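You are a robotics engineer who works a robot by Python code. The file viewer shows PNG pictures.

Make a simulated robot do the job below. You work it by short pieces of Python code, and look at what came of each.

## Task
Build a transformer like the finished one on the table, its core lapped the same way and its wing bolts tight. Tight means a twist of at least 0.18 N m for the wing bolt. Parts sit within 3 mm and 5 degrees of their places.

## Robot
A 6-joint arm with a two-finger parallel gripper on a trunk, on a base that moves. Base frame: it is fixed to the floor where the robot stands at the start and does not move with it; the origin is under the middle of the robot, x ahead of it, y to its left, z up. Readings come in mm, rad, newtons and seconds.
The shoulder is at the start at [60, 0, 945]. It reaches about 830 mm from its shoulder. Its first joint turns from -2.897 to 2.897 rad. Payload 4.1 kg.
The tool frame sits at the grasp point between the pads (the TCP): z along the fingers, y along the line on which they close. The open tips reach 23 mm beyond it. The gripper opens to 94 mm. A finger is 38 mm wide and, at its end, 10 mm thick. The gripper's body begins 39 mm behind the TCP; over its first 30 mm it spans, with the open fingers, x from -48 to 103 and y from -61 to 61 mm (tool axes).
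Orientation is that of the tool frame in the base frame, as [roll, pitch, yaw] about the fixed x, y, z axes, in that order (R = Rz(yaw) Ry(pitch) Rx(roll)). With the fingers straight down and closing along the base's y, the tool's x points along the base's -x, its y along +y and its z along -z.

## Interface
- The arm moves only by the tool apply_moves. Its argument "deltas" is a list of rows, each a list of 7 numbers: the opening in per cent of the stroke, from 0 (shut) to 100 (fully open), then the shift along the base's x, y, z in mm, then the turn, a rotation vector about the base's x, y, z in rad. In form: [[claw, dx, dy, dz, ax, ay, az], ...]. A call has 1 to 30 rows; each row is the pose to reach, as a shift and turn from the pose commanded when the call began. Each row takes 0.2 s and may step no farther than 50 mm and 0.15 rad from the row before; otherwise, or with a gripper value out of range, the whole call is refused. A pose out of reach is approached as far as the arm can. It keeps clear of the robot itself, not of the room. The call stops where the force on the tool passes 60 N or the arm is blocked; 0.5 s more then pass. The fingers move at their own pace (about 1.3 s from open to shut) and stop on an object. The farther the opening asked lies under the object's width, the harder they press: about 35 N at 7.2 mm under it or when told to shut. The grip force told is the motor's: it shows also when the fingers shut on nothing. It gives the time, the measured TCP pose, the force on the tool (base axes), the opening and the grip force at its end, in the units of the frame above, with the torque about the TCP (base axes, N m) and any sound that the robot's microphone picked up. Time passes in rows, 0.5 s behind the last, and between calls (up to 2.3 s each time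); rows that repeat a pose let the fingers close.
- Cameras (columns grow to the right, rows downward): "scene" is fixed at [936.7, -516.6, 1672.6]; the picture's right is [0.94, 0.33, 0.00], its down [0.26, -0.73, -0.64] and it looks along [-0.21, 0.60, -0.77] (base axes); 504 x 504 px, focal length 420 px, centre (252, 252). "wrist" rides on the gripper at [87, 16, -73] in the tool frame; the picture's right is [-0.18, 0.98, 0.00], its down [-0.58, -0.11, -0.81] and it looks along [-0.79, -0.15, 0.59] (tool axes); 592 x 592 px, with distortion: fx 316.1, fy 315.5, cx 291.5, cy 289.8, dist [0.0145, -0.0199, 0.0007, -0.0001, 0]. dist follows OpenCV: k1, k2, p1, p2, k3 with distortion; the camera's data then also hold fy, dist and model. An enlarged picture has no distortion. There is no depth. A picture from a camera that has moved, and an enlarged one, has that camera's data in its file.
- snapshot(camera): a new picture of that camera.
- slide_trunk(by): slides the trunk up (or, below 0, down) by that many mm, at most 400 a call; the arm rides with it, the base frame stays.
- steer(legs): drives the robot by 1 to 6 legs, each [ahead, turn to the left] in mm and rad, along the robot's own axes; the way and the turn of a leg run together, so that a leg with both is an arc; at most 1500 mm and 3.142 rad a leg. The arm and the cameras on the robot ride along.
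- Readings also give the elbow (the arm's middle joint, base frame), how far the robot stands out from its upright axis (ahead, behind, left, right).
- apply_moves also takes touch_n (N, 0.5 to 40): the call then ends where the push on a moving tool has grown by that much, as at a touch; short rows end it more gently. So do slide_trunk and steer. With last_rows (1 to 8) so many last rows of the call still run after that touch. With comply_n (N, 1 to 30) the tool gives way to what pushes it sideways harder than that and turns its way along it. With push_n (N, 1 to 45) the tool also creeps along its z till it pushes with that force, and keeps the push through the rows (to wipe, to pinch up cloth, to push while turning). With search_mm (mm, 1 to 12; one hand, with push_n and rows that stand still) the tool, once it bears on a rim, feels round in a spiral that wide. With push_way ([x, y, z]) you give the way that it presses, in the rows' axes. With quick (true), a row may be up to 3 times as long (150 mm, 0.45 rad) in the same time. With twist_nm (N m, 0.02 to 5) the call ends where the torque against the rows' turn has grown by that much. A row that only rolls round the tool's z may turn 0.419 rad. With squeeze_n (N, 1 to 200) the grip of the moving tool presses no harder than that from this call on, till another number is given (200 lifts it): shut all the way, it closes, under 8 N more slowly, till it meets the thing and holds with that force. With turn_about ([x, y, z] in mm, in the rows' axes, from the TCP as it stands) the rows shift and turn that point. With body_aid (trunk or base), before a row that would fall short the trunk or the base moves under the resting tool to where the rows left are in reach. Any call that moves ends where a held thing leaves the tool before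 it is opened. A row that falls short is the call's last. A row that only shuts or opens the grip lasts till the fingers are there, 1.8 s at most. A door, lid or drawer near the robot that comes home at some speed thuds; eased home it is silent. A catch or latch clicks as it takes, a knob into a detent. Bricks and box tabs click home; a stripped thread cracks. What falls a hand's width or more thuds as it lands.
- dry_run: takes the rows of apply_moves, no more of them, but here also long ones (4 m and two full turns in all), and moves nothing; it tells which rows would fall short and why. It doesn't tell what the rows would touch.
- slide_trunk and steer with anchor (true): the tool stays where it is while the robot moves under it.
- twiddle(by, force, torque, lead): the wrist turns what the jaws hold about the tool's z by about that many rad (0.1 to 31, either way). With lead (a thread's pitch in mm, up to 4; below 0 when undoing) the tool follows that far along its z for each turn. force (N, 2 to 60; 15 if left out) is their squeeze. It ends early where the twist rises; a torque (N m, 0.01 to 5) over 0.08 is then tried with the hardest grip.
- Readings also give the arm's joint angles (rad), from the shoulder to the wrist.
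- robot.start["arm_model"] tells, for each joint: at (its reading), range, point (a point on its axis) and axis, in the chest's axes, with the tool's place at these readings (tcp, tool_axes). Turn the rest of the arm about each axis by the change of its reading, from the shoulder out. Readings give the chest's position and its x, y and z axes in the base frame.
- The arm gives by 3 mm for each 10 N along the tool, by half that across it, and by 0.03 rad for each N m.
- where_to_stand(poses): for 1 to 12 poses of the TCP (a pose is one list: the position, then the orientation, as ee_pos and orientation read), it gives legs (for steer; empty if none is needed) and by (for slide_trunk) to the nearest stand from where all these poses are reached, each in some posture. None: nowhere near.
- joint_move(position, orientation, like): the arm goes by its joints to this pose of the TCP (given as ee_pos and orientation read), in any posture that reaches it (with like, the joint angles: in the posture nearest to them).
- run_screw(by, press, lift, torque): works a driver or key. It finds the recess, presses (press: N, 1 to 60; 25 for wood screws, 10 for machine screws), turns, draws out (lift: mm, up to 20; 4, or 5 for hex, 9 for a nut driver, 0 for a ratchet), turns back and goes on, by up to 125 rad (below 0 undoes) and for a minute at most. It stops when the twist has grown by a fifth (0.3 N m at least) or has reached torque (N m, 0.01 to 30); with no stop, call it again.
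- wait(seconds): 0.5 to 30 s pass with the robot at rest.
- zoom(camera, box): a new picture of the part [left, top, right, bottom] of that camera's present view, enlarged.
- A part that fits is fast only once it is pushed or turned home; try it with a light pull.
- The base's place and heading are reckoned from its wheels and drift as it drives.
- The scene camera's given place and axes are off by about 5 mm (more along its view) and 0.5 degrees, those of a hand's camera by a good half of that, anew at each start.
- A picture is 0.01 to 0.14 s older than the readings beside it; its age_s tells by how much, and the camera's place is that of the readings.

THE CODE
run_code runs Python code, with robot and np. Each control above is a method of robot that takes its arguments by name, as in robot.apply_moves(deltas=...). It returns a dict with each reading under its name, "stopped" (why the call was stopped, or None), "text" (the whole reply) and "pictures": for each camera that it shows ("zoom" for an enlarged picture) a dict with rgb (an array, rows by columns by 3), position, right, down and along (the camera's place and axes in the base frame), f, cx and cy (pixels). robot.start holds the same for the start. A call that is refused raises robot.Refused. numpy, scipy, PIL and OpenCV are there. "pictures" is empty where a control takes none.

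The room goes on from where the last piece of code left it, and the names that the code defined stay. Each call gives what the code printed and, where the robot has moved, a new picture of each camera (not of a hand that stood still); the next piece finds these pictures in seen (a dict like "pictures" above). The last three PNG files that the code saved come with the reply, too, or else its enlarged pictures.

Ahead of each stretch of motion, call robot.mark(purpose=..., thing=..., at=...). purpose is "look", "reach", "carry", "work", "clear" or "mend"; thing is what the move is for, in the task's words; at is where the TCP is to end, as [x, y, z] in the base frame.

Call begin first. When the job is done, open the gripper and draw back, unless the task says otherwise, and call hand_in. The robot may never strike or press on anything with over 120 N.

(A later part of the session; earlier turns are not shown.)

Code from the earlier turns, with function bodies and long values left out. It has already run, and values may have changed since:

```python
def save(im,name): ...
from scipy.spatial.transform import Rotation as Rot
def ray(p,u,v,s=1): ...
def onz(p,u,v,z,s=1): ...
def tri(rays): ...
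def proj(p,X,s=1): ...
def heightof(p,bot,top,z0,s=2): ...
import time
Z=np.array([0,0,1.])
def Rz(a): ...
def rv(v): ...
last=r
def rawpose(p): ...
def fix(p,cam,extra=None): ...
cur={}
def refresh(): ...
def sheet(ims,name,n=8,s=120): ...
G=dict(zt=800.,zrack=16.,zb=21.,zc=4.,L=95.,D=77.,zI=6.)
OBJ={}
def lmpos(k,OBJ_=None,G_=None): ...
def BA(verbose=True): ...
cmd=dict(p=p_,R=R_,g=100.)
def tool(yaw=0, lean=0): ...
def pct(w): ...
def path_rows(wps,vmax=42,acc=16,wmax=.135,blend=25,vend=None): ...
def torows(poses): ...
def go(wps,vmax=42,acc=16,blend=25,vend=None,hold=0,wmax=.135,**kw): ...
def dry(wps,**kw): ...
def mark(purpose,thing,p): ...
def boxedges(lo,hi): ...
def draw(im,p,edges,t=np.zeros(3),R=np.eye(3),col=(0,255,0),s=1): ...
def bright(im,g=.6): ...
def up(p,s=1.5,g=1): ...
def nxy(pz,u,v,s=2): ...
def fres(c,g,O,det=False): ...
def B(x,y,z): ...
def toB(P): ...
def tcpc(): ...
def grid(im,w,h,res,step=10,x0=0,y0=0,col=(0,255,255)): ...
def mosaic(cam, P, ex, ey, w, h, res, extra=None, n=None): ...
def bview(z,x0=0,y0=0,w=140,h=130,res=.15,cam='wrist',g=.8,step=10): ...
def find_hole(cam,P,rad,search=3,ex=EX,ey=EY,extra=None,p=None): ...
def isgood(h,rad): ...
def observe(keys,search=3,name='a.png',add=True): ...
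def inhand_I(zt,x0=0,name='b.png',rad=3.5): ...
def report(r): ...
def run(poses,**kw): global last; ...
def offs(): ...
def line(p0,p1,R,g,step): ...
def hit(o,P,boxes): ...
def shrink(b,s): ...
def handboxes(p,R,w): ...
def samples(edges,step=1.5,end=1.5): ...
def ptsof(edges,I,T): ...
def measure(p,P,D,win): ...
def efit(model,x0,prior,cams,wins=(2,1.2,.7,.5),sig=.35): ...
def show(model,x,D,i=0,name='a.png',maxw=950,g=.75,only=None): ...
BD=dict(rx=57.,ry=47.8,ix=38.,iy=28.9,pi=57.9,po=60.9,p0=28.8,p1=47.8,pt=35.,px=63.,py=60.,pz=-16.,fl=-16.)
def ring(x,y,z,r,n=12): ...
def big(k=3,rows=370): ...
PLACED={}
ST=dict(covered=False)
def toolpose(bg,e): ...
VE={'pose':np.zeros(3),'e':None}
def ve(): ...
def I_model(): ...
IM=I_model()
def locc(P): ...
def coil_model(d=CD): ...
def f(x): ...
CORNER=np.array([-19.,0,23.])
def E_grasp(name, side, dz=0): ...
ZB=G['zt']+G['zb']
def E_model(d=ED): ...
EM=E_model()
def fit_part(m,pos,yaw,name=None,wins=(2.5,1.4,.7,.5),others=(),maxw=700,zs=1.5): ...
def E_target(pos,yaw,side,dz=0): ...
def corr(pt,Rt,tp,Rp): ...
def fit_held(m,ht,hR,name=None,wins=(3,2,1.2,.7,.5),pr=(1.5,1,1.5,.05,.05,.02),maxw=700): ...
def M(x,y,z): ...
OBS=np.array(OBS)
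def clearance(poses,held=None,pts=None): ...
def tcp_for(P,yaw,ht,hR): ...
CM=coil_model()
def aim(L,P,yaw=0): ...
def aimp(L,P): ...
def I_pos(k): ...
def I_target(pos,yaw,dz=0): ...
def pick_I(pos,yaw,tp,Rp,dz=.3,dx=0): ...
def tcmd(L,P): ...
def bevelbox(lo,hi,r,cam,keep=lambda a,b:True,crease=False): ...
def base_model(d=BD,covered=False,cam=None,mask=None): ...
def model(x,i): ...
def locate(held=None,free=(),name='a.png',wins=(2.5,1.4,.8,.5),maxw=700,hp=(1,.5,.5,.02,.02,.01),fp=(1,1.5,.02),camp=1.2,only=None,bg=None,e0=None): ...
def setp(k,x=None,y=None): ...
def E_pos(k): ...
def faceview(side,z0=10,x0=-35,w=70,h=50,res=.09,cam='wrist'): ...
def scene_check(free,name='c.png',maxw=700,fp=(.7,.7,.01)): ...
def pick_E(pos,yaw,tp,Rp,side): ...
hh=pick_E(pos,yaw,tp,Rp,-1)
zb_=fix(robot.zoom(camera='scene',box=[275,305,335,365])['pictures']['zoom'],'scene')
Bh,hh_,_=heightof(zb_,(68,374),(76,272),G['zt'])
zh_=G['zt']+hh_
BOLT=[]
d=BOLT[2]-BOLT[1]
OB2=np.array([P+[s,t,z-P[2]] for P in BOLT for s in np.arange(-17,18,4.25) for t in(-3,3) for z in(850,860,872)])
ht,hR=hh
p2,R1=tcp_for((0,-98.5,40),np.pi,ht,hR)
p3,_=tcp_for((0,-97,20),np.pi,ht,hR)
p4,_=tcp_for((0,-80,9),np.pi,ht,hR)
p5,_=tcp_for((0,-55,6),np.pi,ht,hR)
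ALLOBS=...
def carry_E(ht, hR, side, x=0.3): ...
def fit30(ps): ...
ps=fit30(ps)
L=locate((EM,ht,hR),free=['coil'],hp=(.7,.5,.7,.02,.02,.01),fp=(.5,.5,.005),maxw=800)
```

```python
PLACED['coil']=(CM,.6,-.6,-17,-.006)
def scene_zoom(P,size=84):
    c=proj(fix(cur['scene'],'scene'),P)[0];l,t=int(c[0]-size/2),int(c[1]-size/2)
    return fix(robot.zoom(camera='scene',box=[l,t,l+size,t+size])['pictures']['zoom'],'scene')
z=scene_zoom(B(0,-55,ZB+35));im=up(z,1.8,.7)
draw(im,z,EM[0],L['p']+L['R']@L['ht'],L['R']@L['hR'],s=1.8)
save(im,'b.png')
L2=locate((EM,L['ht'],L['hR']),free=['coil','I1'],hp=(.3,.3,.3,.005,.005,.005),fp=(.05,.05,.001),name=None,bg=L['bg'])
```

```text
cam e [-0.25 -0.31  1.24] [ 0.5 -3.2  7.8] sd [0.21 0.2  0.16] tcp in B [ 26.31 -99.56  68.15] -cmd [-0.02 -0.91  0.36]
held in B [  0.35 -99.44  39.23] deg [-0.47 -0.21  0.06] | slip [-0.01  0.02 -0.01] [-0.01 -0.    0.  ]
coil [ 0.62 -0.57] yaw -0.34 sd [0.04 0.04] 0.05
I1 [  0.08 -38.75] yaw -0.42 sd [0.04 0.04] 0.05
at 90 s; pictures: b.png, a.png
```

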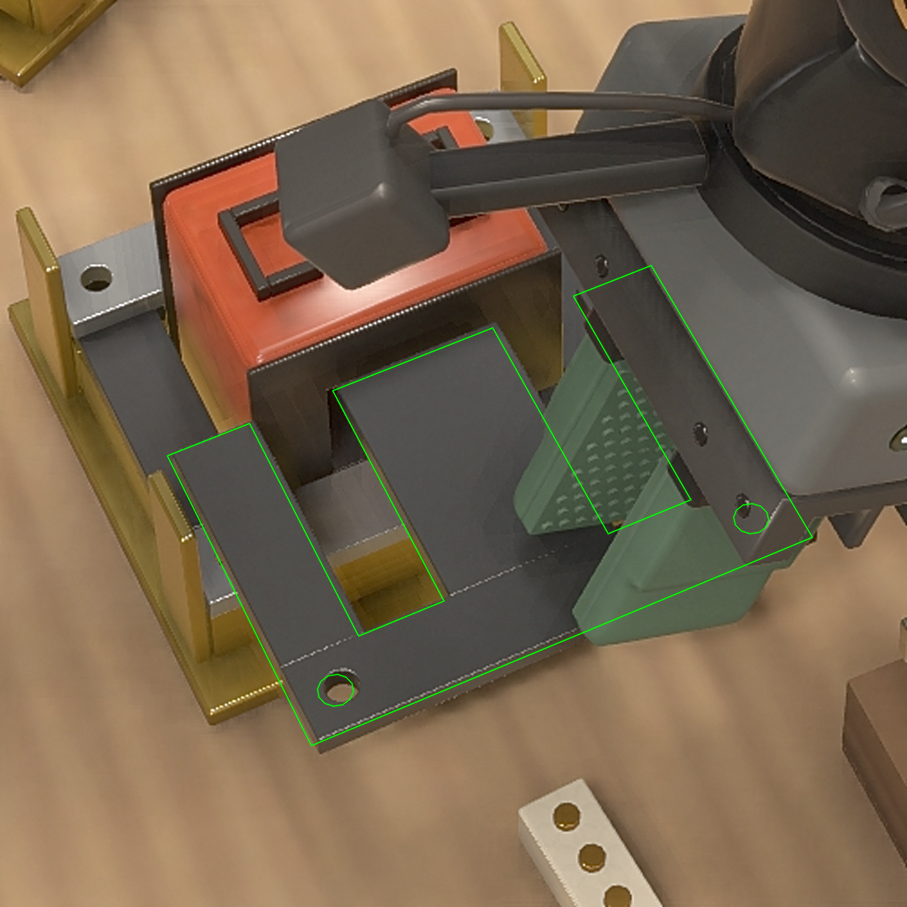

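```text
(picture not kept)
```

```python
def handboxes(p,R,w):
    bx=[([-19.5,w/2-.5,-1],[19.5,w/2+11,24]),([-19.5,w/2-.5,-40],[20.5,w/2+15,1]),([-19.5,-w/2-11,-1],[19.5,-w/2+.5,24]),([-19.5,-w/2-15,-40],[20.5,-w/2+.5,1]),([-30,-58,-150],[24,58,-38])]
    return [(lo,hi,p,R) for lo,hi in bx]
def armboxes(p,R):
    return [(lo,hi,p,R) for lo,hi in [([-50,-62,-130],[30,62,-38]),([70,-2,-98],[106,34,-58]),([0,0,-135],[90,30,-75]),([-55,-55,-240],[55,55,-100])]]
def locate(held=None,free=(),name='a.png',wins=(2.5,1.4,.8,.5),maxw=600,hp=(1,.5,.5,.02,.02,.01),fp=(1,1.5,.02),camp=1.2,bg=None,fixed=(),scene=True,sname=None):
    bg=bg or big();w=last['width'];Rb=Rz(OBJ['B'][2]);free=list(free);PL=dict(PLACED)
    zs=scene_zoom(B(0,np.clip(toB(cmd['p'])[1]*.35,-22,22),ZB+25))['raw'] if scene else None
    bm=[base_model(BD,ST['covered'],toB(fix(b,c)['position'])-[0,0,ZB]) for b,c in([(bg,'wrist')]+([(zs,'scene')] if scene else []))]
    def model(x,i):
        p=fix(bg,'wrist',x[:6]) if i==0 else fix(zs,'scene',np.r_[x[-3:],0,0,0]);t,R=toolpose(bg,x);objs=[bm[i]+(B(0,0,ZB),Rb)]
        if held: objs.append(held[0]+(t+R@(held[1]+x[6:9]),R@held[2]@rv(x[9:12])))
        for k,(m,a,b,z,yw) in PL.items():
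            if k in free: j=12+3*free.index(k);a,b,yw=a+x[j],b+x[j+1],yw+x[j+2];objs.insert(2,(m[0],m[1],B(a,b,ZB+z),Rb@Rz(yw)))
            else: objs.append((m[0] if k in fixed else [],m[1],B(a,b,ZB+z),Rb@Rz(yw)))
        return objs,handboxes(t,R,w)+(armboxes(t,R) if i else []),p
    pr=np.r_[camp,camp,camp,.0015,.0015,.0015,hp,np.tile(fp,len(free)),.25,.25,.15]
    x,sd,D=efit(model,np.zeros(len(pr)),pr,len(bm),wins)
    if name: show(model,x,D,0,name,maxw)
    else: save(np.zeros((8,8,3),np.uint8),'a.png')
    if sname: show(model,x,D,1,sname,maxw)
    t,R=toolpose(bg,x);out=dict(p=t,R=R,e=x[:6],bg=bg,D=D,model=model,x=x,c0=cmd['p'].copy(),R0=cmd['R'].copy())
    VE['pose']=rawpose(bg)[0];VE['e']=x[:6];out['tB']=toB(t)-[0,0,ZB]
    out['tyaw']=(np.arctan2(R[1,1],R[0,1])-OBJ['B'][2])%np.pi-np.pi/2
    print('cam e',x[:3],(x[3:6]*1000).round(1),'sd',sd[:3],'scene e',x[-3:],'tcp in B',out['tB'],'yaw',round(np.degrees(out['tyaw']),2),'-cmd',toB(t)-toB(cmd['p']))
    if held:
        out['ht']=held[1]+x[6:9];out['hR']=held[2]@rv(x[9:12]);P=toB(t+R@out['ht'])-[0,0,ZB];an=Rot.from_matrix(Rb.T@R@out['hR']).as_euler('xyz');an[2]=(an[2]+np.pi/2)%np.pi-np.pi/2
        out['P']=P;out['ang']=an;print('held in B',P,'deg',np.degrees(an),'| slip',x[6:9],np.degrees(x[9:12]))
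    for i,k in enumerate(free):
        j=12+3*i;m,a,b,z,yw=PL[k];PLACED[k]=(m,a+x[j],b+x[j+1],z,yw+x[j+2]);print(k,np.array(PLACED[k][1:3]),'yaw',round(np.degrees((PLACED[k][4]+np.pi/2)%np.pi-np.pi/2),2),'sd',sd[j:j+2],np.degrees(sd[j+2]).round(2))
    return out
t0=time.time()
L=locate((EM,L['ht'],L['hR']),free=['coil'],fixed=['I1','I2'],hp=(.3,.3,.3,.005,.005,.005),fp=(.3,.3,.005),bg=L['bg'],sname='b.png');print(time.time()-t0)
```

```text
cam e [-0.26 -0.22  1.31] [ 0.  -3.3  7.8] sd [0.15 0.18 0.14] scene e [-0.08  0.03  0.06] tcp in B [ 26.31 -99.51  68.23] yaw -0.4 -cmd [-0.02 -0.87  0.44]
held in B [  0.34 -99.41  39.26] deg [-0.43 -0.09  0.05] | slip [-0.02  0.02  0.03] [ 0.    0.12 -0.01]
coil [ 0.65 -0.47] yaw -0.4 sd [0.05 0.05] 0.08
4.3472490310668945
at 90 s; pictures: a.png, b.png
```

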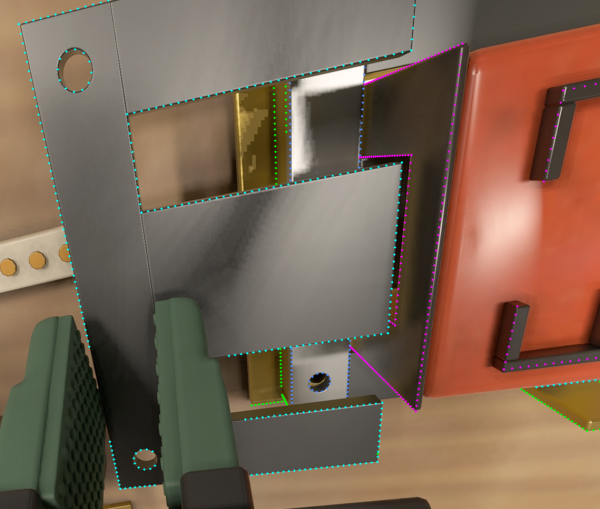

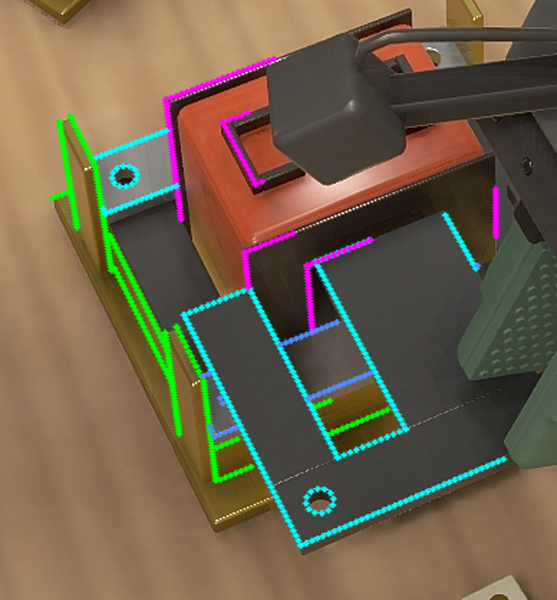

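```python
Rn=cmd['R'];p0=cmd['p'].copy();a=p0+[0,0,-15.5]
r=run(line(p0,a,Rn,0.,3.5),touch_n=2.5)
L=locate((EM,L['ht'],L['hR']),free=['coil'],fixed=['I1','I2'],hp=(.7,.4,.7,.02,.02,.01),fp=(.3,.3,.005))
```

```text
t 91.0 p [ 536.28 -572.74  885.6 ] B [ 26.4  -99.64] err [ 0.12 -0.99  0.  ] [-1.  2. -4.] F [ 0.1  0.3 -3.8] M [-0.05 -0.14  0.01] w 18.8 34.6
    ['stopped in row 3: the force on the tool changed by as much as was asked; the commanded pose now lies on the ro']
cam e [ 0.26 -0.13  1.58] [ 1.3 -0.3 -0. ] sd [0.16 0.19 0.14] scene e [-0.06  0.08  0.04] tcp in B [ 26.48 -99.64  63.54] yaw -0.82 -cmd [ 0.15 -1.    0.61]
held in B [  0.47 -99.26  33.5 ] deg [-1.05  1.77 -0.54] | slip [-0.59  0.07  1.06] [-0.6   2.15 -0.14]
coil [ 0.58 -0.56] yaw -0.34 sd [0.05 0.05] 0.08
at 91 s; pictures: scene, wrist, a.png
```

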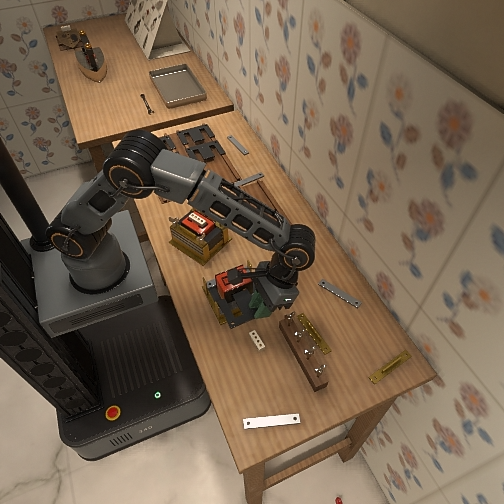

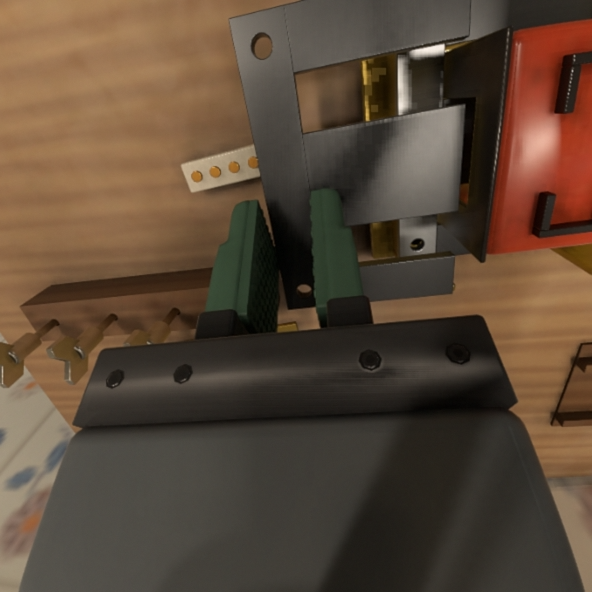

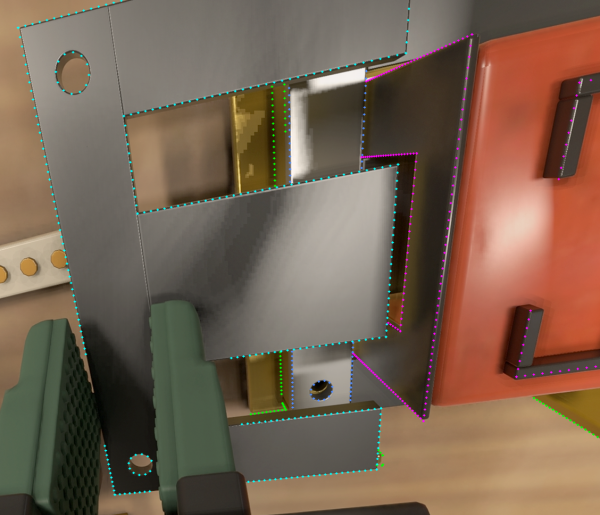

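```python
def aimE(L,P,side,yaw=0): return aim(L,P,yaw+(0 if side>0 else np.pi))
def tips(L,side): return L['P'][0]+side*60*L['ang'][2]
print(tips(L,-1))
mark('mend','E lamination',aimE(L,(0,-98,24),-1)[0])
Rb=Rz(OBJ['B'][2]);p0=cmd['p'].copy();R0=cmd['R'].copy()
a=p0+Rb@[-1.1,0,0];b=a+[0,0,-4];c_,Rn=aimE(L,(-.1,-98,23),-1,-.004)
dr=Rot.from_matrix(Rn@R0.T).as_rotvec()
rows=[(a,R0,0.),(a+[0,0,-2],R0,0.),(b,R0,0.)]+[(b+(c_-b)*t,rv(dr*t)@R0,0.) for t in(.33,.66,1)]
r=run(rows,touch_n=3)
L=locate((EM,L['ht'],L['hR']),free=['coil'],fixed=['I1','I2'],hp=(.7,.4,.7,.02,.02,.01),fp=(.3,.3,.005));print('tips',tips(L,-1))
```

```text
1.0344265128859216
t 92.6 p [ 536.92 -570.6   875.6 ] B [ 27.14 -97.53] err [ 0.5  -0.8   1.32] [ 1. -4. -5.] F [-1.2 -0.8 -2.5] M [-0.12 -0.1   0.01] w 18.8 34.7
cam e [1.39 0.21 1.14] [ 0.3 -2.3  0.7] sd [0.17 0.18 0.13] scene e [-0.07  0.07  0.05] tcp in B [ 26.65 -97.42  53.15] yaw -0.45 -cmd [-0.03 -0.71  1.55]
held in B [ -0.08 -97.72  23.7 ] deg [ 0.05  0.53 -0.15] | slip [-0.02  0.01  0.05] [ 0.09  0.13 -0.  ]
coil [ 0.59 -0.52] yaw -0.27 sd [0.05 0.05] 0.08
tips 0.08243071189726286
at 93 s; pictures: scene, wrist, a.png
```

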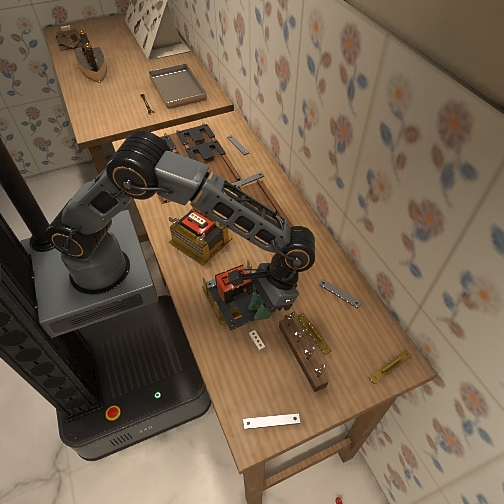

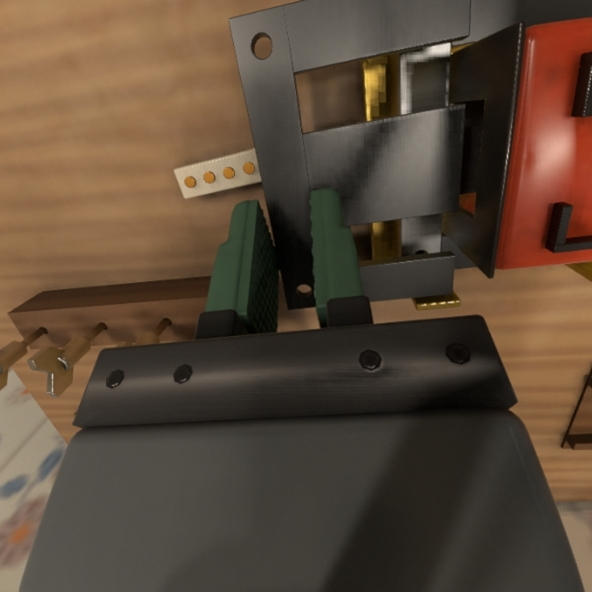

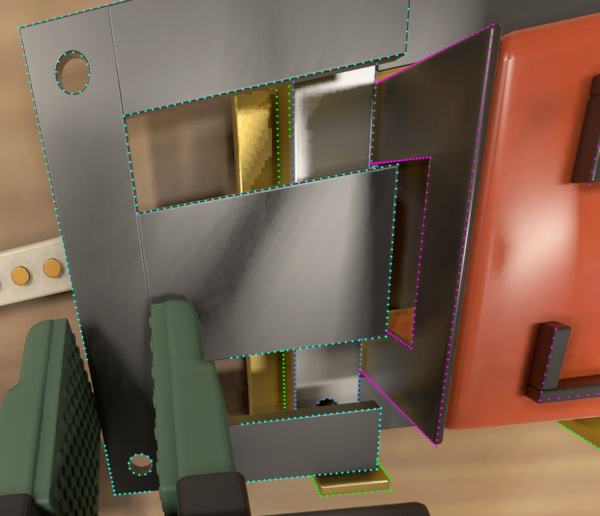

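```python
def insert_E(L,side,zl,x1=.25,out=16.8,fixed=()):
    Rn=cmd['R'];dx=L['P'][0]-tips(L,side);z0=L['P'][2];ye=38.4+out
    zm=max(zl+3.5,min(z0,z0-3 if side<0 else z0-10)) if zl<26 else zl+.9
    pts=[(x1+dx,side*92,max(z0-.5,zm) if zl<26 else zm),(x1+dx*.7,side*77,zm),(x1*.6+dx*.3,side*(ye+4),min(zm,zl+3)),(x1*.6+dx*.3,side*ye,min(zm,zl+2))]
    rows=[];p=cmd['p']
    for P,st in zip(pts,(2,5,5,2.5)): q=aimp(L,P);rows+=line(p,q,Rn,0.,st);p=q
    r=run(rows,touch_n=4)
    return locate((EM,L['ht'],L['hR']),free=['coil'],fixed=fixed,hp=(.7,.4,.7,.02,.02,.01),fp=(.3,.3,.005))
mark('carry','E lamination',aimE(L,(0,-55,6),-1)[0])
L=insert_E(L,-1,6,fixed=['I1','I2'])
```

```text
t 95.8 p [ 534.58 -527.52  859.6 ] B [ 26.98 -54.39] err [ 0.13 -0.2   1.02] [ 1. -4. -4.] F [-0.3 -0.2 -3.3] M [-0.05 -0.11  0.01] w 18.8 34.1
cam e [ 0.29 -1.03 -0.96] [ 1.7 -1.  -1. ] sd [0.17 0.14 0.1 ] scene e [-0.05  0.1   0.05] tcp in B [ 26.99 -55.7   37.22] yaw -0.53 -cmd [ 0.14 -1.51  1.32]
held in B [  0.18 -55.92   8.01] deg [ 0.06  0.28 -0.28] | slip [ 0.1  -0.02 -0.15] [ 0.13 -0.14 -0.04]
coil [ 0.83 -0.6 ] yaw -0.6 sd [0.05 0.05] 0.06
at 96 s; pictures: scene, wrist, a.png
```

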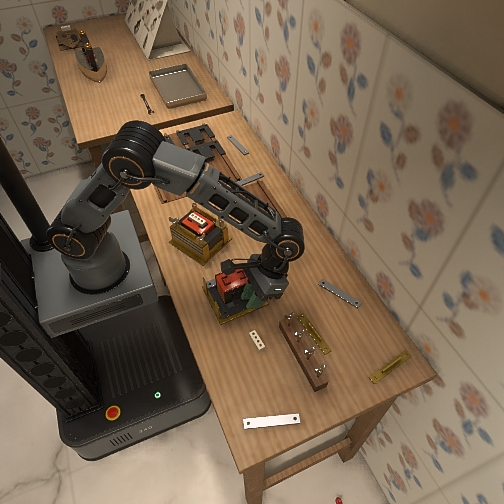

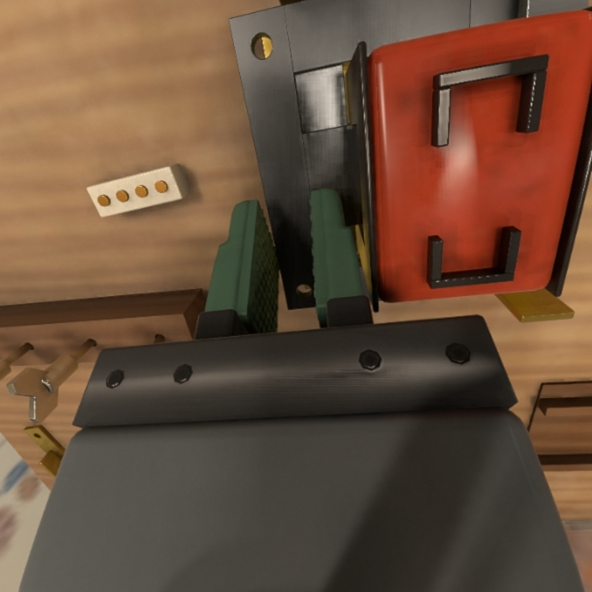

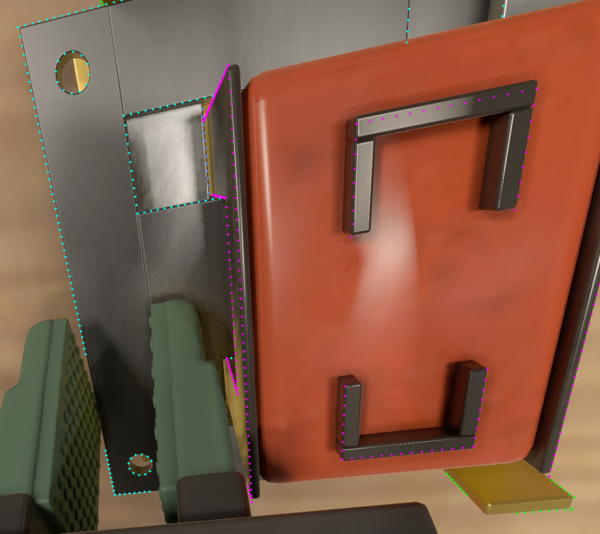

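```python
def release_E(L,name,side,zl):
    PLACED[name]=(EM,L['P'][0],L['P'][1],zl,L['ang'][2]+(0 if side>0 else np.pi))
    mark('clear','E lamination',cmd['p']+[0,0,60])
    p0=cmd['p']+[0,0,min(0,zl+.4-L['P'][2])];run([(p0,cmd['R'],0.),(p0,cmd['R'],pct(23))]);return p0
def goto_I(k,wp0,bl,obs=(),dx=0):
    pos,yaw=I_pos(k);yaw=(yaw+np.pi/2)%np.pi-np.pi/2;pt,Rt=I_target(pos+Rz(yaw)@[dx,0,0],yaw,24)
    wp=wp0(pt,Rt)+[(pt,Rt,pct(30))];ps=fit30(path_rows(wp,blend=bl,vend=9,acc=13,wmax=.14))
    c=clearance(ps[4:],None,ALLOBS);print('clear',c);assert c[0]>5
    mark('reach','I lamination',pt-[0,0,24]);run(ps)
    return fit_part(IM,pos,yaw,'a.png',maxw=400)
p0=release_E(L,'E2',-1,6)
pos,yaw,tp,Rp=goto_I('Ia',lambda pt,Rt:[(p0+[0,-2,55],None,pct(23)),(pt+[10,25,55],Rt,pct(30))],[16,30])
```

```text
t 96.8 p [ 535.71 -527.62  858.  ] B [ 28.11 -54.55] err [ 1.27 -0.3   1.03] [ 2. -4. -5.] F [0.  0.  0.9] M [0.01 0.   0.  ] w 22.4 0.0
clear (np.float64(43.9), 'f-', 0)
t 99.8 p [ 464.08 -787.67  847.  ] B [ -56.57 -310.65] err [ 0.43 -1.51  0.25] [-0.  4.  1.] F [-0.6  0.5 -0.1] M [-0.01 -0.01  0.  ] w 29.8 0.2
part shift [-0.73  1.19  0.2 ] [-0.06 -0.01  0.02] sd [0.11 0.07 0.19]
at 100 s; pictures: scene, wrist, a.png
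```

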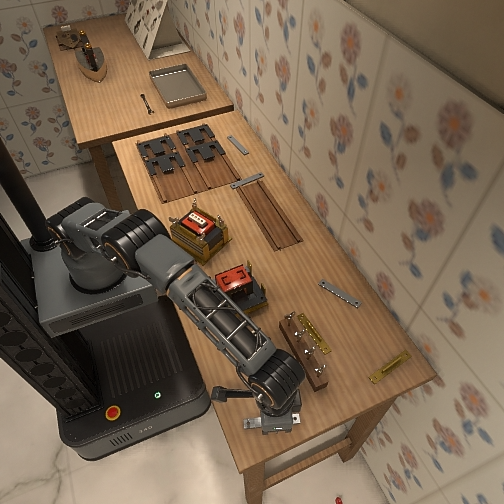

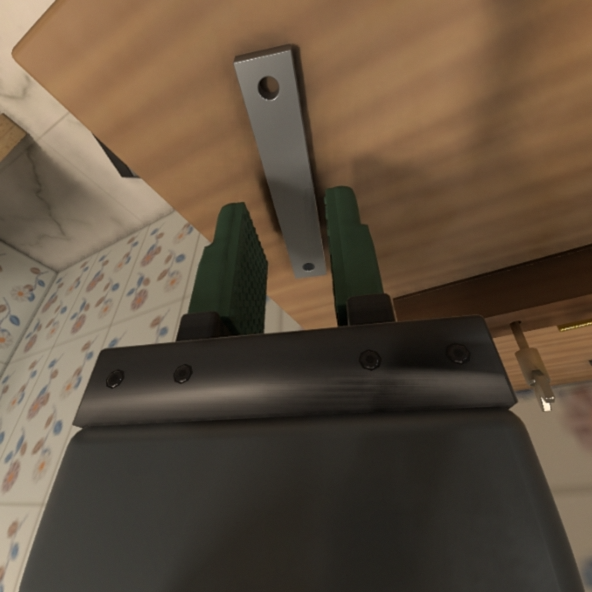

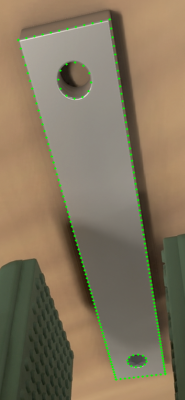

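```python
def carry_I(ht,hR,side,zl,via,bl):
    mark('carry','I lamination',tcp_for((0,side*55,zl),0,ht,hR)[0])
    p2,R1=tcp_for((0,side*60.5,zl+6),0,ht,hR)
    wp=via(p2,R1)+[(p2,R1)];ps=fit30(path_rows(wp,blend=bl,acc=12,vend=6,wmax=.14))
    c=clearance(ps[2:-3],(IM,ht,hR),ALLOBS);print(len(ps),'clear',c);assert c[0]>2.5
    run(ps)
hh=pick_I(pos,yaw,tp,Rp)
if hh:
    ht,hR=hh
    carry_I(ht,hR,-1,12,lambda p2,R1:[(cmd['p']+[0,10,60],None),(p2+[-14,-50,42],R1),(p2+[0,-1,28],R1)],[30,30,12])
    L=locate((IM,ht,hR),free=['E2'],fixed=['coil'],hp=(.5,.3,.4,.01,.01,.01),fp=(.7,1,.01))
```

```text
t 100.9 p [ 463.24 -785.65  822.8 ] B [ -57.31 -308.59] err [-0.33  0.09  1.04] [-6. -1. -1.] F [-0.5 -0.5  2.5] M [0.09 0.05 0.07] w 29.8 0.1
part shift [ 0.37 -0.95 -1.53] [ 0.04 -0.    0.05] sd [0.13 0.09 0.19]
part in tool [-0.18  0.15 23.94]
t 102.1 p [ 463.51 -785.21  822.8 ] B [ -57.01 -308.17] err [-0.06  0.53  1.04] [-3. -0. -1.] F [0.7 0.4 2.6] M [ 0.04  0.04 -0.01] w 18.1 28.0
    ['mean force: [-0.25, 0.87, 2.67]']
14 clear (np.float64(10.4), 'part', 8)
t 105.3 p [ 507.36 -535.02  865.1 ] B [ -0.58 -60.51] err [-0.39 -0.03  0.49] [-8. -1. -3.] F [-0.1 -0.1 -0.1] M [0.03 0.04 0.02] w 18.2 27.6
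cam e [ 0.07 -0.82 -0.03] [ 0.   0.9 -5.2] sd [0.09 0.11 0.11] scene e [-0.03  0.05  0.02] tcp in B [ -0.04 -60.75  43.25] yaw -0.5 -cmd [ 0.14 -0.25  1.32]
held in B [  0.17 -60.95  19.31] deg [-0.23  0.25 -0.28] | slip [ 0.03 -0.05  0.01] [0.14 0.38 0.22]
E2 [  0.39 -55.3 ] yaw -0.33 sd [0.07 0.09] 0.1
at 105 s; pictures: scene, wrist, b.png, a.png
```

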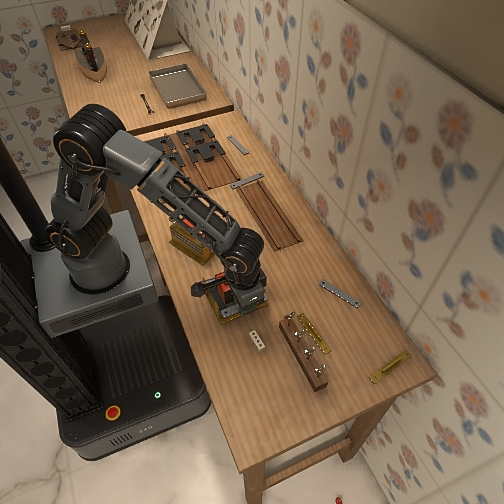

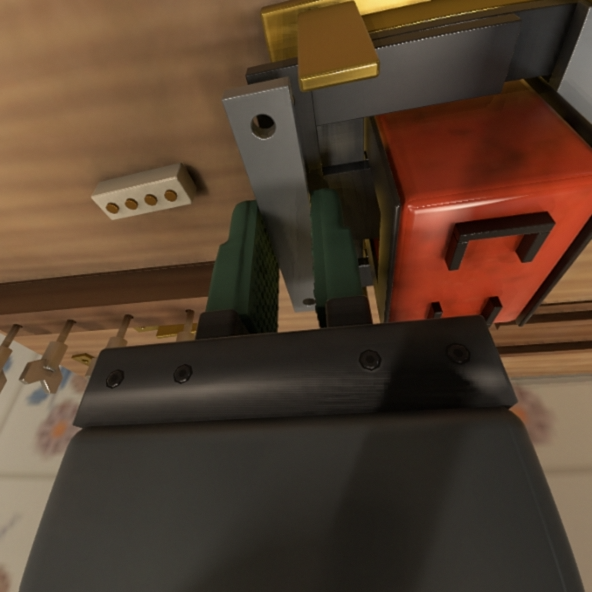

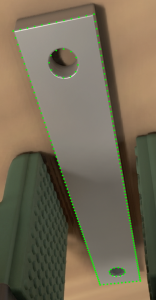

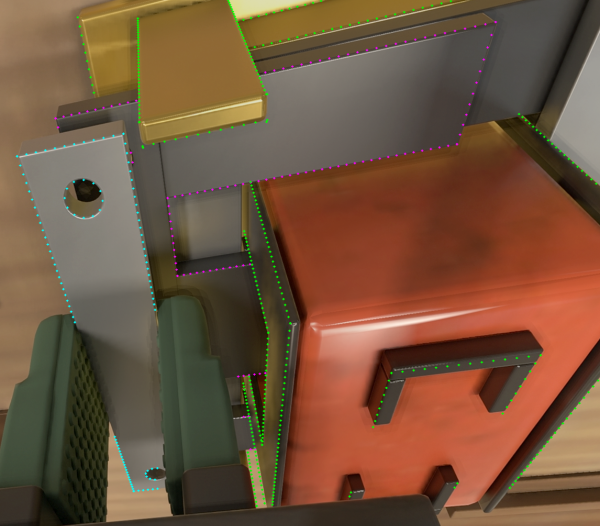

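```python
def place_I(L,name,Ename,side,zl,fixed=('coil',)):
    ye=PLACED[Ename][2];Rn=Rz(-L['ang'][2])@cmd['R'];a=aimp(L,(0.05,ye,zl+1.6));b=aimp(L,(0.05,ye,zl+.2))
    r=run(line(cmd['p'],a,Rn,cmd['g'],3)+[(b,Rn,cmd['g'])],touch_n=3)
    L=locate((IM,L['ht'],L['hR']),free=[Ename],fixed=fixed,hp=(.3,.2,.3,.005,.005,.005),fp=(.5,.5,.01),name=None)
    PLACED[name]=(IM,L['P'][0],L['P'][1],zl,L['ang'][2]);return L
def push_pair(L,names,side,zl,xp=0,short=1.8,fixed=('coil',)):
    # zl: bottom of the I plate; the fingertips go down to 9 mm under it
    zt=max(zl-9,1.5)+23;yo=abs(PLACED[names[0]][2])+9.5+10+3.5
    mark('work','E and I laminations',tcmd(L,(xp,side*58,zt)))
    p0=cmd['p'].copy();R0=cmd['R'];Rn=Rz(-.004-L['tyaw'])@R0 if abs(L['tyaw']+.004)>.003 else R0
    if L['P'][2]>zl+.8: p0=p0+[0,0,zl+.3-L['P'][2]];run([(p0,R0,cmd['g']),(p0,R0,pct(22.5))])
    else: run([(p0,R0,pct(22.5))])
    a=tcmd(L,(xp,side*yo,zl+35))
    run([(p0+[0,0,4],R0,pct(22.5)),(p0+[0,0,11],R0,pct(22.5)),(p0+(a-p0)*.3+[0,0,8],Rn,0.),(p0+(a-p0)*.7+[0,0,4],Rn,0.),(a,Rn,0.)])
    assert last['width']<4
    b=tcmd(L,(xp,side*yo,zt+3));c_=tcmd(L,(xp,side*(yo-2),zt));d_=tcmd(L,(xp,side*(57.7+short),zt))
    r=run(line(a,b,Rn,0.,5)+[(c_,Rn,0.)]+line(c_,d_,Rn,0.,4),touch_n=10)
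    for k in names: setp(k,y=side*(38.4+short+.7))
    return locate(free=names,fixed=fixed,sname='b.png')
L=place_I(L,'I3','E2',-1,12)
if abs(L['P'][0])<.8 and abs(L['P'][2]-12)<1.5: L=push_pair(L,['E2','I3'],-1,12)
```

```text
t 106.6 p [ 507.16 -528.66  859.3 ] B [ -0.46 -54.15] err [-0.19  0.69  1.8 ] [-5. -4.  3.] F [-0.2 -0.1 -0.4] M [ 0.02 -0.03  0.  ] w 18.2 27.4
cam e [1.16 0.66 0.06] [ 1.5  0.8 -4.3] sd [0.11 0.11 0.1 ] scene e [0.01 0.13 0.04] tcp in B [ -0.01 -55.05  36.28] yaw 0.2 -cmd [ 0.29 -0.2   1.45]
held in B [  0.15 -55.18  12.33] deg [-0.24  0.36  0.37] | slip [0.01 0.05 0.01] [-0.07  0.01 -0.06]
E2 [  0.34 -55.07] yaw -0.44 sd [0.08 0.09] 0.11
t 107.6 p [ 507.1  -528.73  859.2 ] B [ -0.53 -54.22] err [-0.26  0.62  1.7 ] [-5. -2.  2.] F [0.1 0.4 0. ] M [ 0.    0.   -0.01] w 22.1 0.1
    ['mean force: [0.22, -0.06, -0.15]']
t 109.0 p [ 508.73 -553.59  869.1 ] B [ -0.16 -79.12] err [ 0.2  -1.24  0.88] [-4. -3. -0.] F [ 0.2 -0.8  0.7] M [-0.01  0.01  0.01] w 0.3 25.6
t 111.4 p [ 507.84 -534.51  848.8 ] B [ -0.07 -60.03] err [ 0.25 -0.72  1.58] [-7. -2.  2.] F [-0.5 -0.8  1. ] M [-0.    0.03  0.01] w 0.3 25.6
cam e [ 0.83 -0.36  0.62] [-0.4 -0.5 -1.4] sd [0.07 0.09 0.1 ] scene e [-0.07 -0.18 -0.04] tcp in B [ -0.28 -60.53  25.54] yaw -0.25 -cmd [ 0.01 -1.24  0.99]
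E2 [  0.44 -40.89] yaw -0.2 sd [0.07 0.06] 0.1
I3 [  0.12 -41.68] yaw -0.1 sd [0.05 0.05] 0.06
at 111 s; pictures: scene, wrist, a.png, b.png
```

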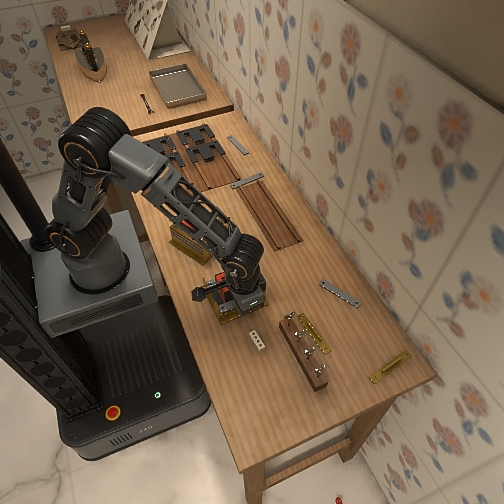

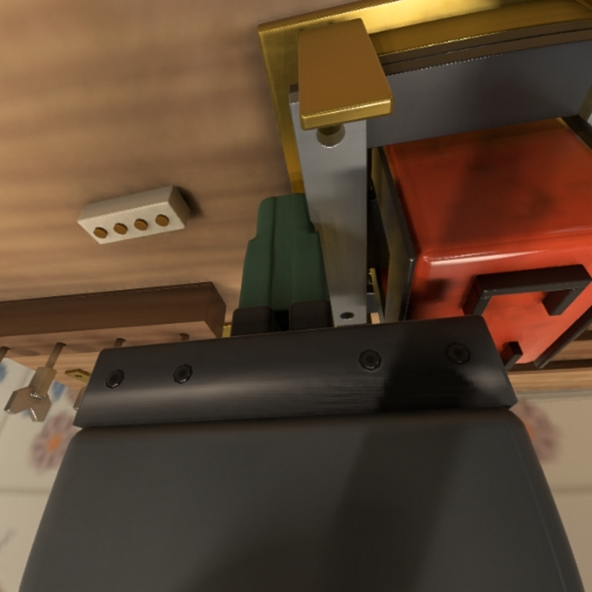

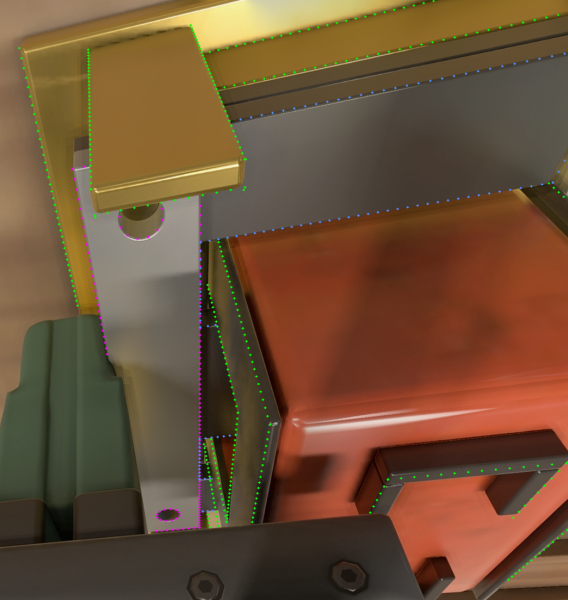

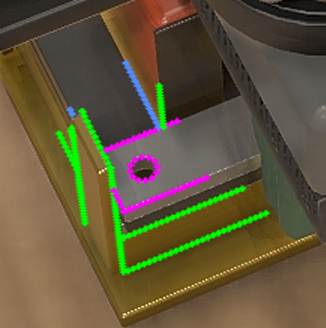

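```python
def push_home(L,names,side,extra=0.,fixed=('coil',)):
    d=abs(PLACED[names[1]][2])-38.4+extra;p0=cmd['p'].copy();a=p0+Rz(OBJ['B'][2])@[0,-side*d,0]
    r=run(line(p0,a,cmd['R'],0.,1.7),touch_n=10)
    for k in names: setp(k,y=side*38.4)
    return locate(free=[names[1]],fixed=fixed,fp=(.7,.7,.01),name=None)
L=push_home(L,['E2','I3'],-1,.05)
save(faceview(-1,8,-35,60,44,cam='scene'),'a.png')
```

```text
t 112.2 p [ 507.69 -532.04  849.4 ] B [ -0.1  -57.55] err [ 0.27 -1.57  2.18] [-7. -2.  2.] F [ 1.2 -0.7 -0.1] M [-0.    0.03 -0.03] w 0.3 25.3
cam e [0.22 0.44 0.16] [ 0.3 -0.3 -5.2] sd [0.08 0.09 0.1 ] scene e [-0.04  0.    0.01] tcp in B [ -0.41 -57.59  25.78] yaw -0.48 -cmd [-0.12 -1.62  1.23]
I3 [  0.14 -38.74] yaw -0.32 sd [0.06 0.05] 0.06
at 112 s; pictures: scene, wrist, a.png
```

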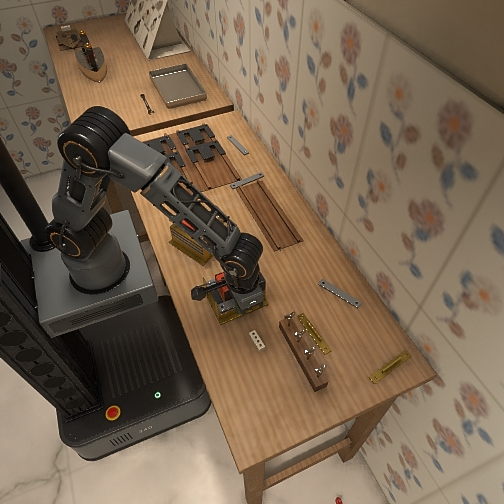

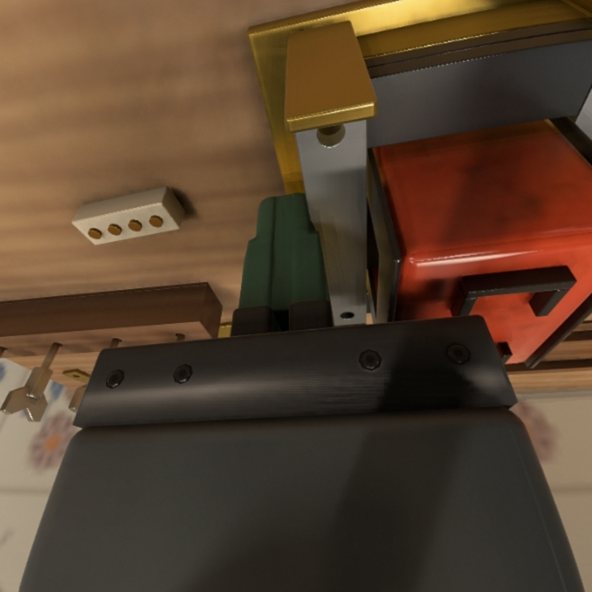

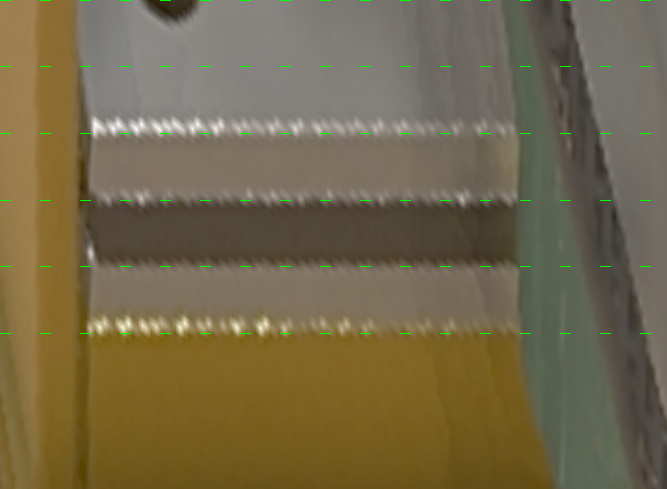

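```python
setp('E2',y=-38.6)
def goto_E(k,side,from_side):
    pos,yaw=E_pos(k);pt,Rt=E_target(pos,yaw,side,13);Rb=Rz(OBJ['B'][2]);a=cmd['p'].copy()
    up_=a+Rb@[2,from_side*8,0];up_[2]=938
    if side>0: wp=[(a+Rb@[0,from_side*6,6],None,0.),(up_,None,pct(30)),([pt[0],pt[1]-45,942],Rt,pct(30)),(pt+[0,0,25],Rt),(pt,Rt)];bl=[5,24,40,12]
    else: wp=[(a+Rb@[0,from_side*6,6],None,0.),(up_,tool(.25),pct(30)),((up_+pt)/2*[1,1,0]+[0,0,948],tool(1.4,.14),pct(30)),([pt[0],pt[1]-45,928],tool(2.6,.33),pct(30)),(pt+[0,0,25],Rt),(pt,Rt)];bl=[5,30,70,40,12]
    ps=fit30(path_rows(wp,blend=bl,wmax=.145,vend=9));c=clearance(ps[3:],None,ALLOBS);print(len(ps),'clear',c);assert c[0]>6
    mark('reach','E lamination',E_target(pos,yaw,side)[0]);run(ps)
    out=fit_part(EM,pos,yaw,'a.png',maxw=350,wins=(3.5,2.5,1.4,.7,.5));print('corner in E',Rz(-out[1])@(out[2]+out[3]@CORNER-out[0]));return out
pos,yaw,tp,Rp=goto_E('Eb',1,-1)
scene_check(['I2','I3','E2','coil'],'c.png',500)
```

```text
23 clear (np.float64(19.6), 'f+', 7)
t 117.1 p [506.5  102.44 852.9 ] B [ 30.76 576.18] err [ 0.76  0.11 -0.49] [-2.  1.  1.] F [ 1.3 -0.2 -0.3] M [-0.01  0.02 -0.01] w 30.0 0.0
part shift [ 0.44 -2.32 -1.31] [-0.17 -0.07  0.04] sd [0.04 0.04 0.1 ]
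corner in E [33.7   1.58 13.86]
scene: base shift [0.04 0.03 0.02] 0.0
  I2 [-0.32 39.42] yaw -0.04 sd [0.05 0.07]
  I3 [ -0.06 -37.21] yaw 0.53 sd [0.08 0.07]
  E2 [  0.45 -36.58] yaw -0.02 sd [0.07 0.09]
  coil [0.73 0.22] yaw -0.16 sd [0.06 0.06]
at 117 s; pictures: scene, wrist, a.png, c.png
```

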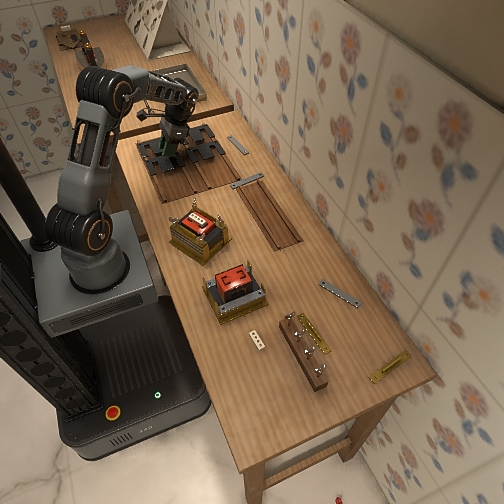

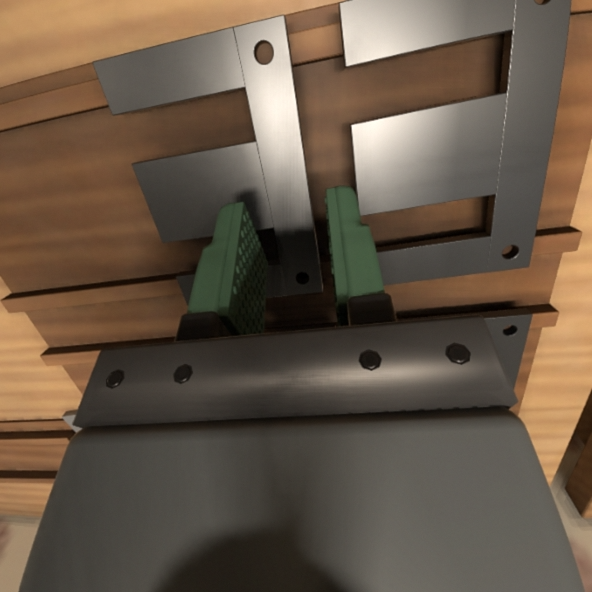

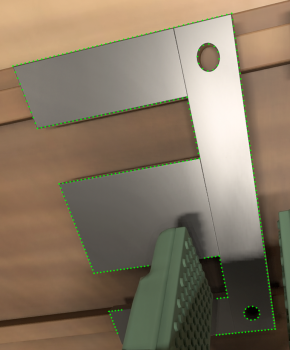

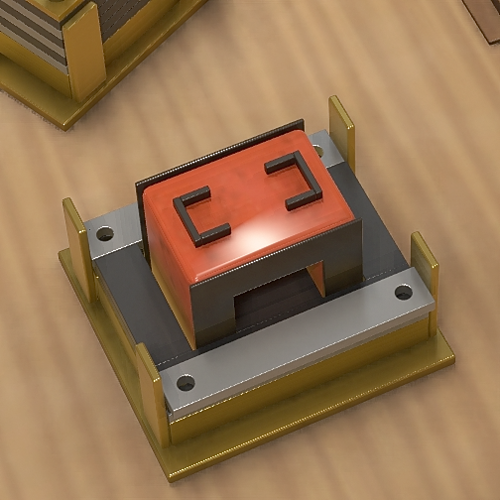

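```python
PLACED['I2']=(IM,-.3,39.4,6,0.);PLACED['I3']=(IM,-.05,-37.2,12,.009);PLACED['E2']=(EM,.45,-37.2,6,np.pi);PLACED['coil']=(CM,.73,.22,-17,-.003)
def goto_E(k,side,from_side):
    pos,yaw=E_pos(k);pos[1]-=1.3;pt,Rt=E_target(pos,yaw,side,13);Rb=Rz(OBJ['B'][2]);a=cmd['p'].copy()
    up_=a+Rb@[2,from_side*10,0];up_[2]=938
    if side>0: wp=[(a+Rb@[0,from_side*8,2],None,0.),(up_,None,0.),([pt[0],pt[1]-45,942],Rt,pct(30)),(pt+[0,0,25],Rt),(pt,Rt)];bl=[4,24,40,12]
    else: wp=[(a+Rb@[0,from_side*8,2],None,0.),(up_,tool(.2),0.),((up_+pt)/2*[1,1,0]+[0,0,948],tool(1.4,.14),pct(30)),([pt[0],pt[1]-45,928],tool(2.6,.33),pct(30)),(pt+[0,0,25],Rt),(pt,Rt)];bl=[4,30,70,40,12]
    ps=path_rows(wp,blend=bl,wmax=.145,vend=9);ps=fit30([(a+Rb@[0,from_side*4,0],cmd['R'],0.)]+ps);c=clearance(ps[4:],None,ALLOBS);print(len(ps),'clear',c);assert c[0]>6
    mark('reach','E lamination',E_target(pos,yaw,side)[0]);run(ps)
    out=fit_part(EM,pos,yaw,'a.png',maxw=350,wins=(3.5,2.5,1.4,.7,.5));print('corner in E',Rz(-out[1])@(out[2]+out[3]@CORNER-out[0]));return out
hh=pick_E(pos,yaw,tp,Rp,1)
if hh:
    ht,hR=hh;run(fit30(carry_E(ht,hR,1,x=0)))
    L=locate((EM,ht,hR),fixed=['coil','I3'],hp=(.7,.5,.7,.02,.02,.01));print('tips',tips(L,1))
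```

```text
t 118.5 p [506.26 101.3  839.8 ] B [ 30.46 575.05] err [0.33 0.62 0.38] [-5.  3.  3.] F [-0.4  0.8 -0.1] M [ 0.01  0.01 -0.04] w 30.0 0.1
part shift [0.26 1.09 1.15] [-0.03 -0.04  0.04] sd [0.04 0.04 0.09]
corner in E [33.99 -0.57  0.1 ]
t 119.3 p [506.32 101.37 839.8 ] B [ 30.53 575.12] err [0.4  0.7  0.38] [ 2. -1.  6.] F [ 0.3 -0.3 -0.3] M [ 0.04 -0.02 -0.03] w 18.6 34.5
    ['mean force: [-0.19, 0.4, 0.74]']
part shift [-1.28 -0.73 -1.01] [-0.02  0.02  0.05] sd [0.04 0.04 0.09]
corner in E [34.56  0.19  0.13]
21 clear (np.float64(10.0), 'part', 17)
t 123.9 p [ 526.4  -375.53  889.9 ] B [26.49 97.82] err [ 0.06 -0.66 -0.62] [ 1. -2. -2.] F [-0.9 -0.1 -3.1] M [ 0.08 -0.06 -0.01] w 18.6 35.2
cam e [-0.67 -0.61  1.54] [0.5 2.3 1.8] sd [0.13 0.14 0.1 ] scene e [-0.06 -0.01  0.11] tcp in B [26.72 97.75 69.91] yaw 0.11 -cmd [ 0.25 -0.73  2.07]
held in B [ 0.23 97.73 40.85] deg [0.11 0.04 0.02] | slip [-0.12 -0.11  0.22] [ 0.03 -0.05  0.1 ]
tips 0.2553088919595061
at 124 s; pictures: scene, wrist, a.png
```

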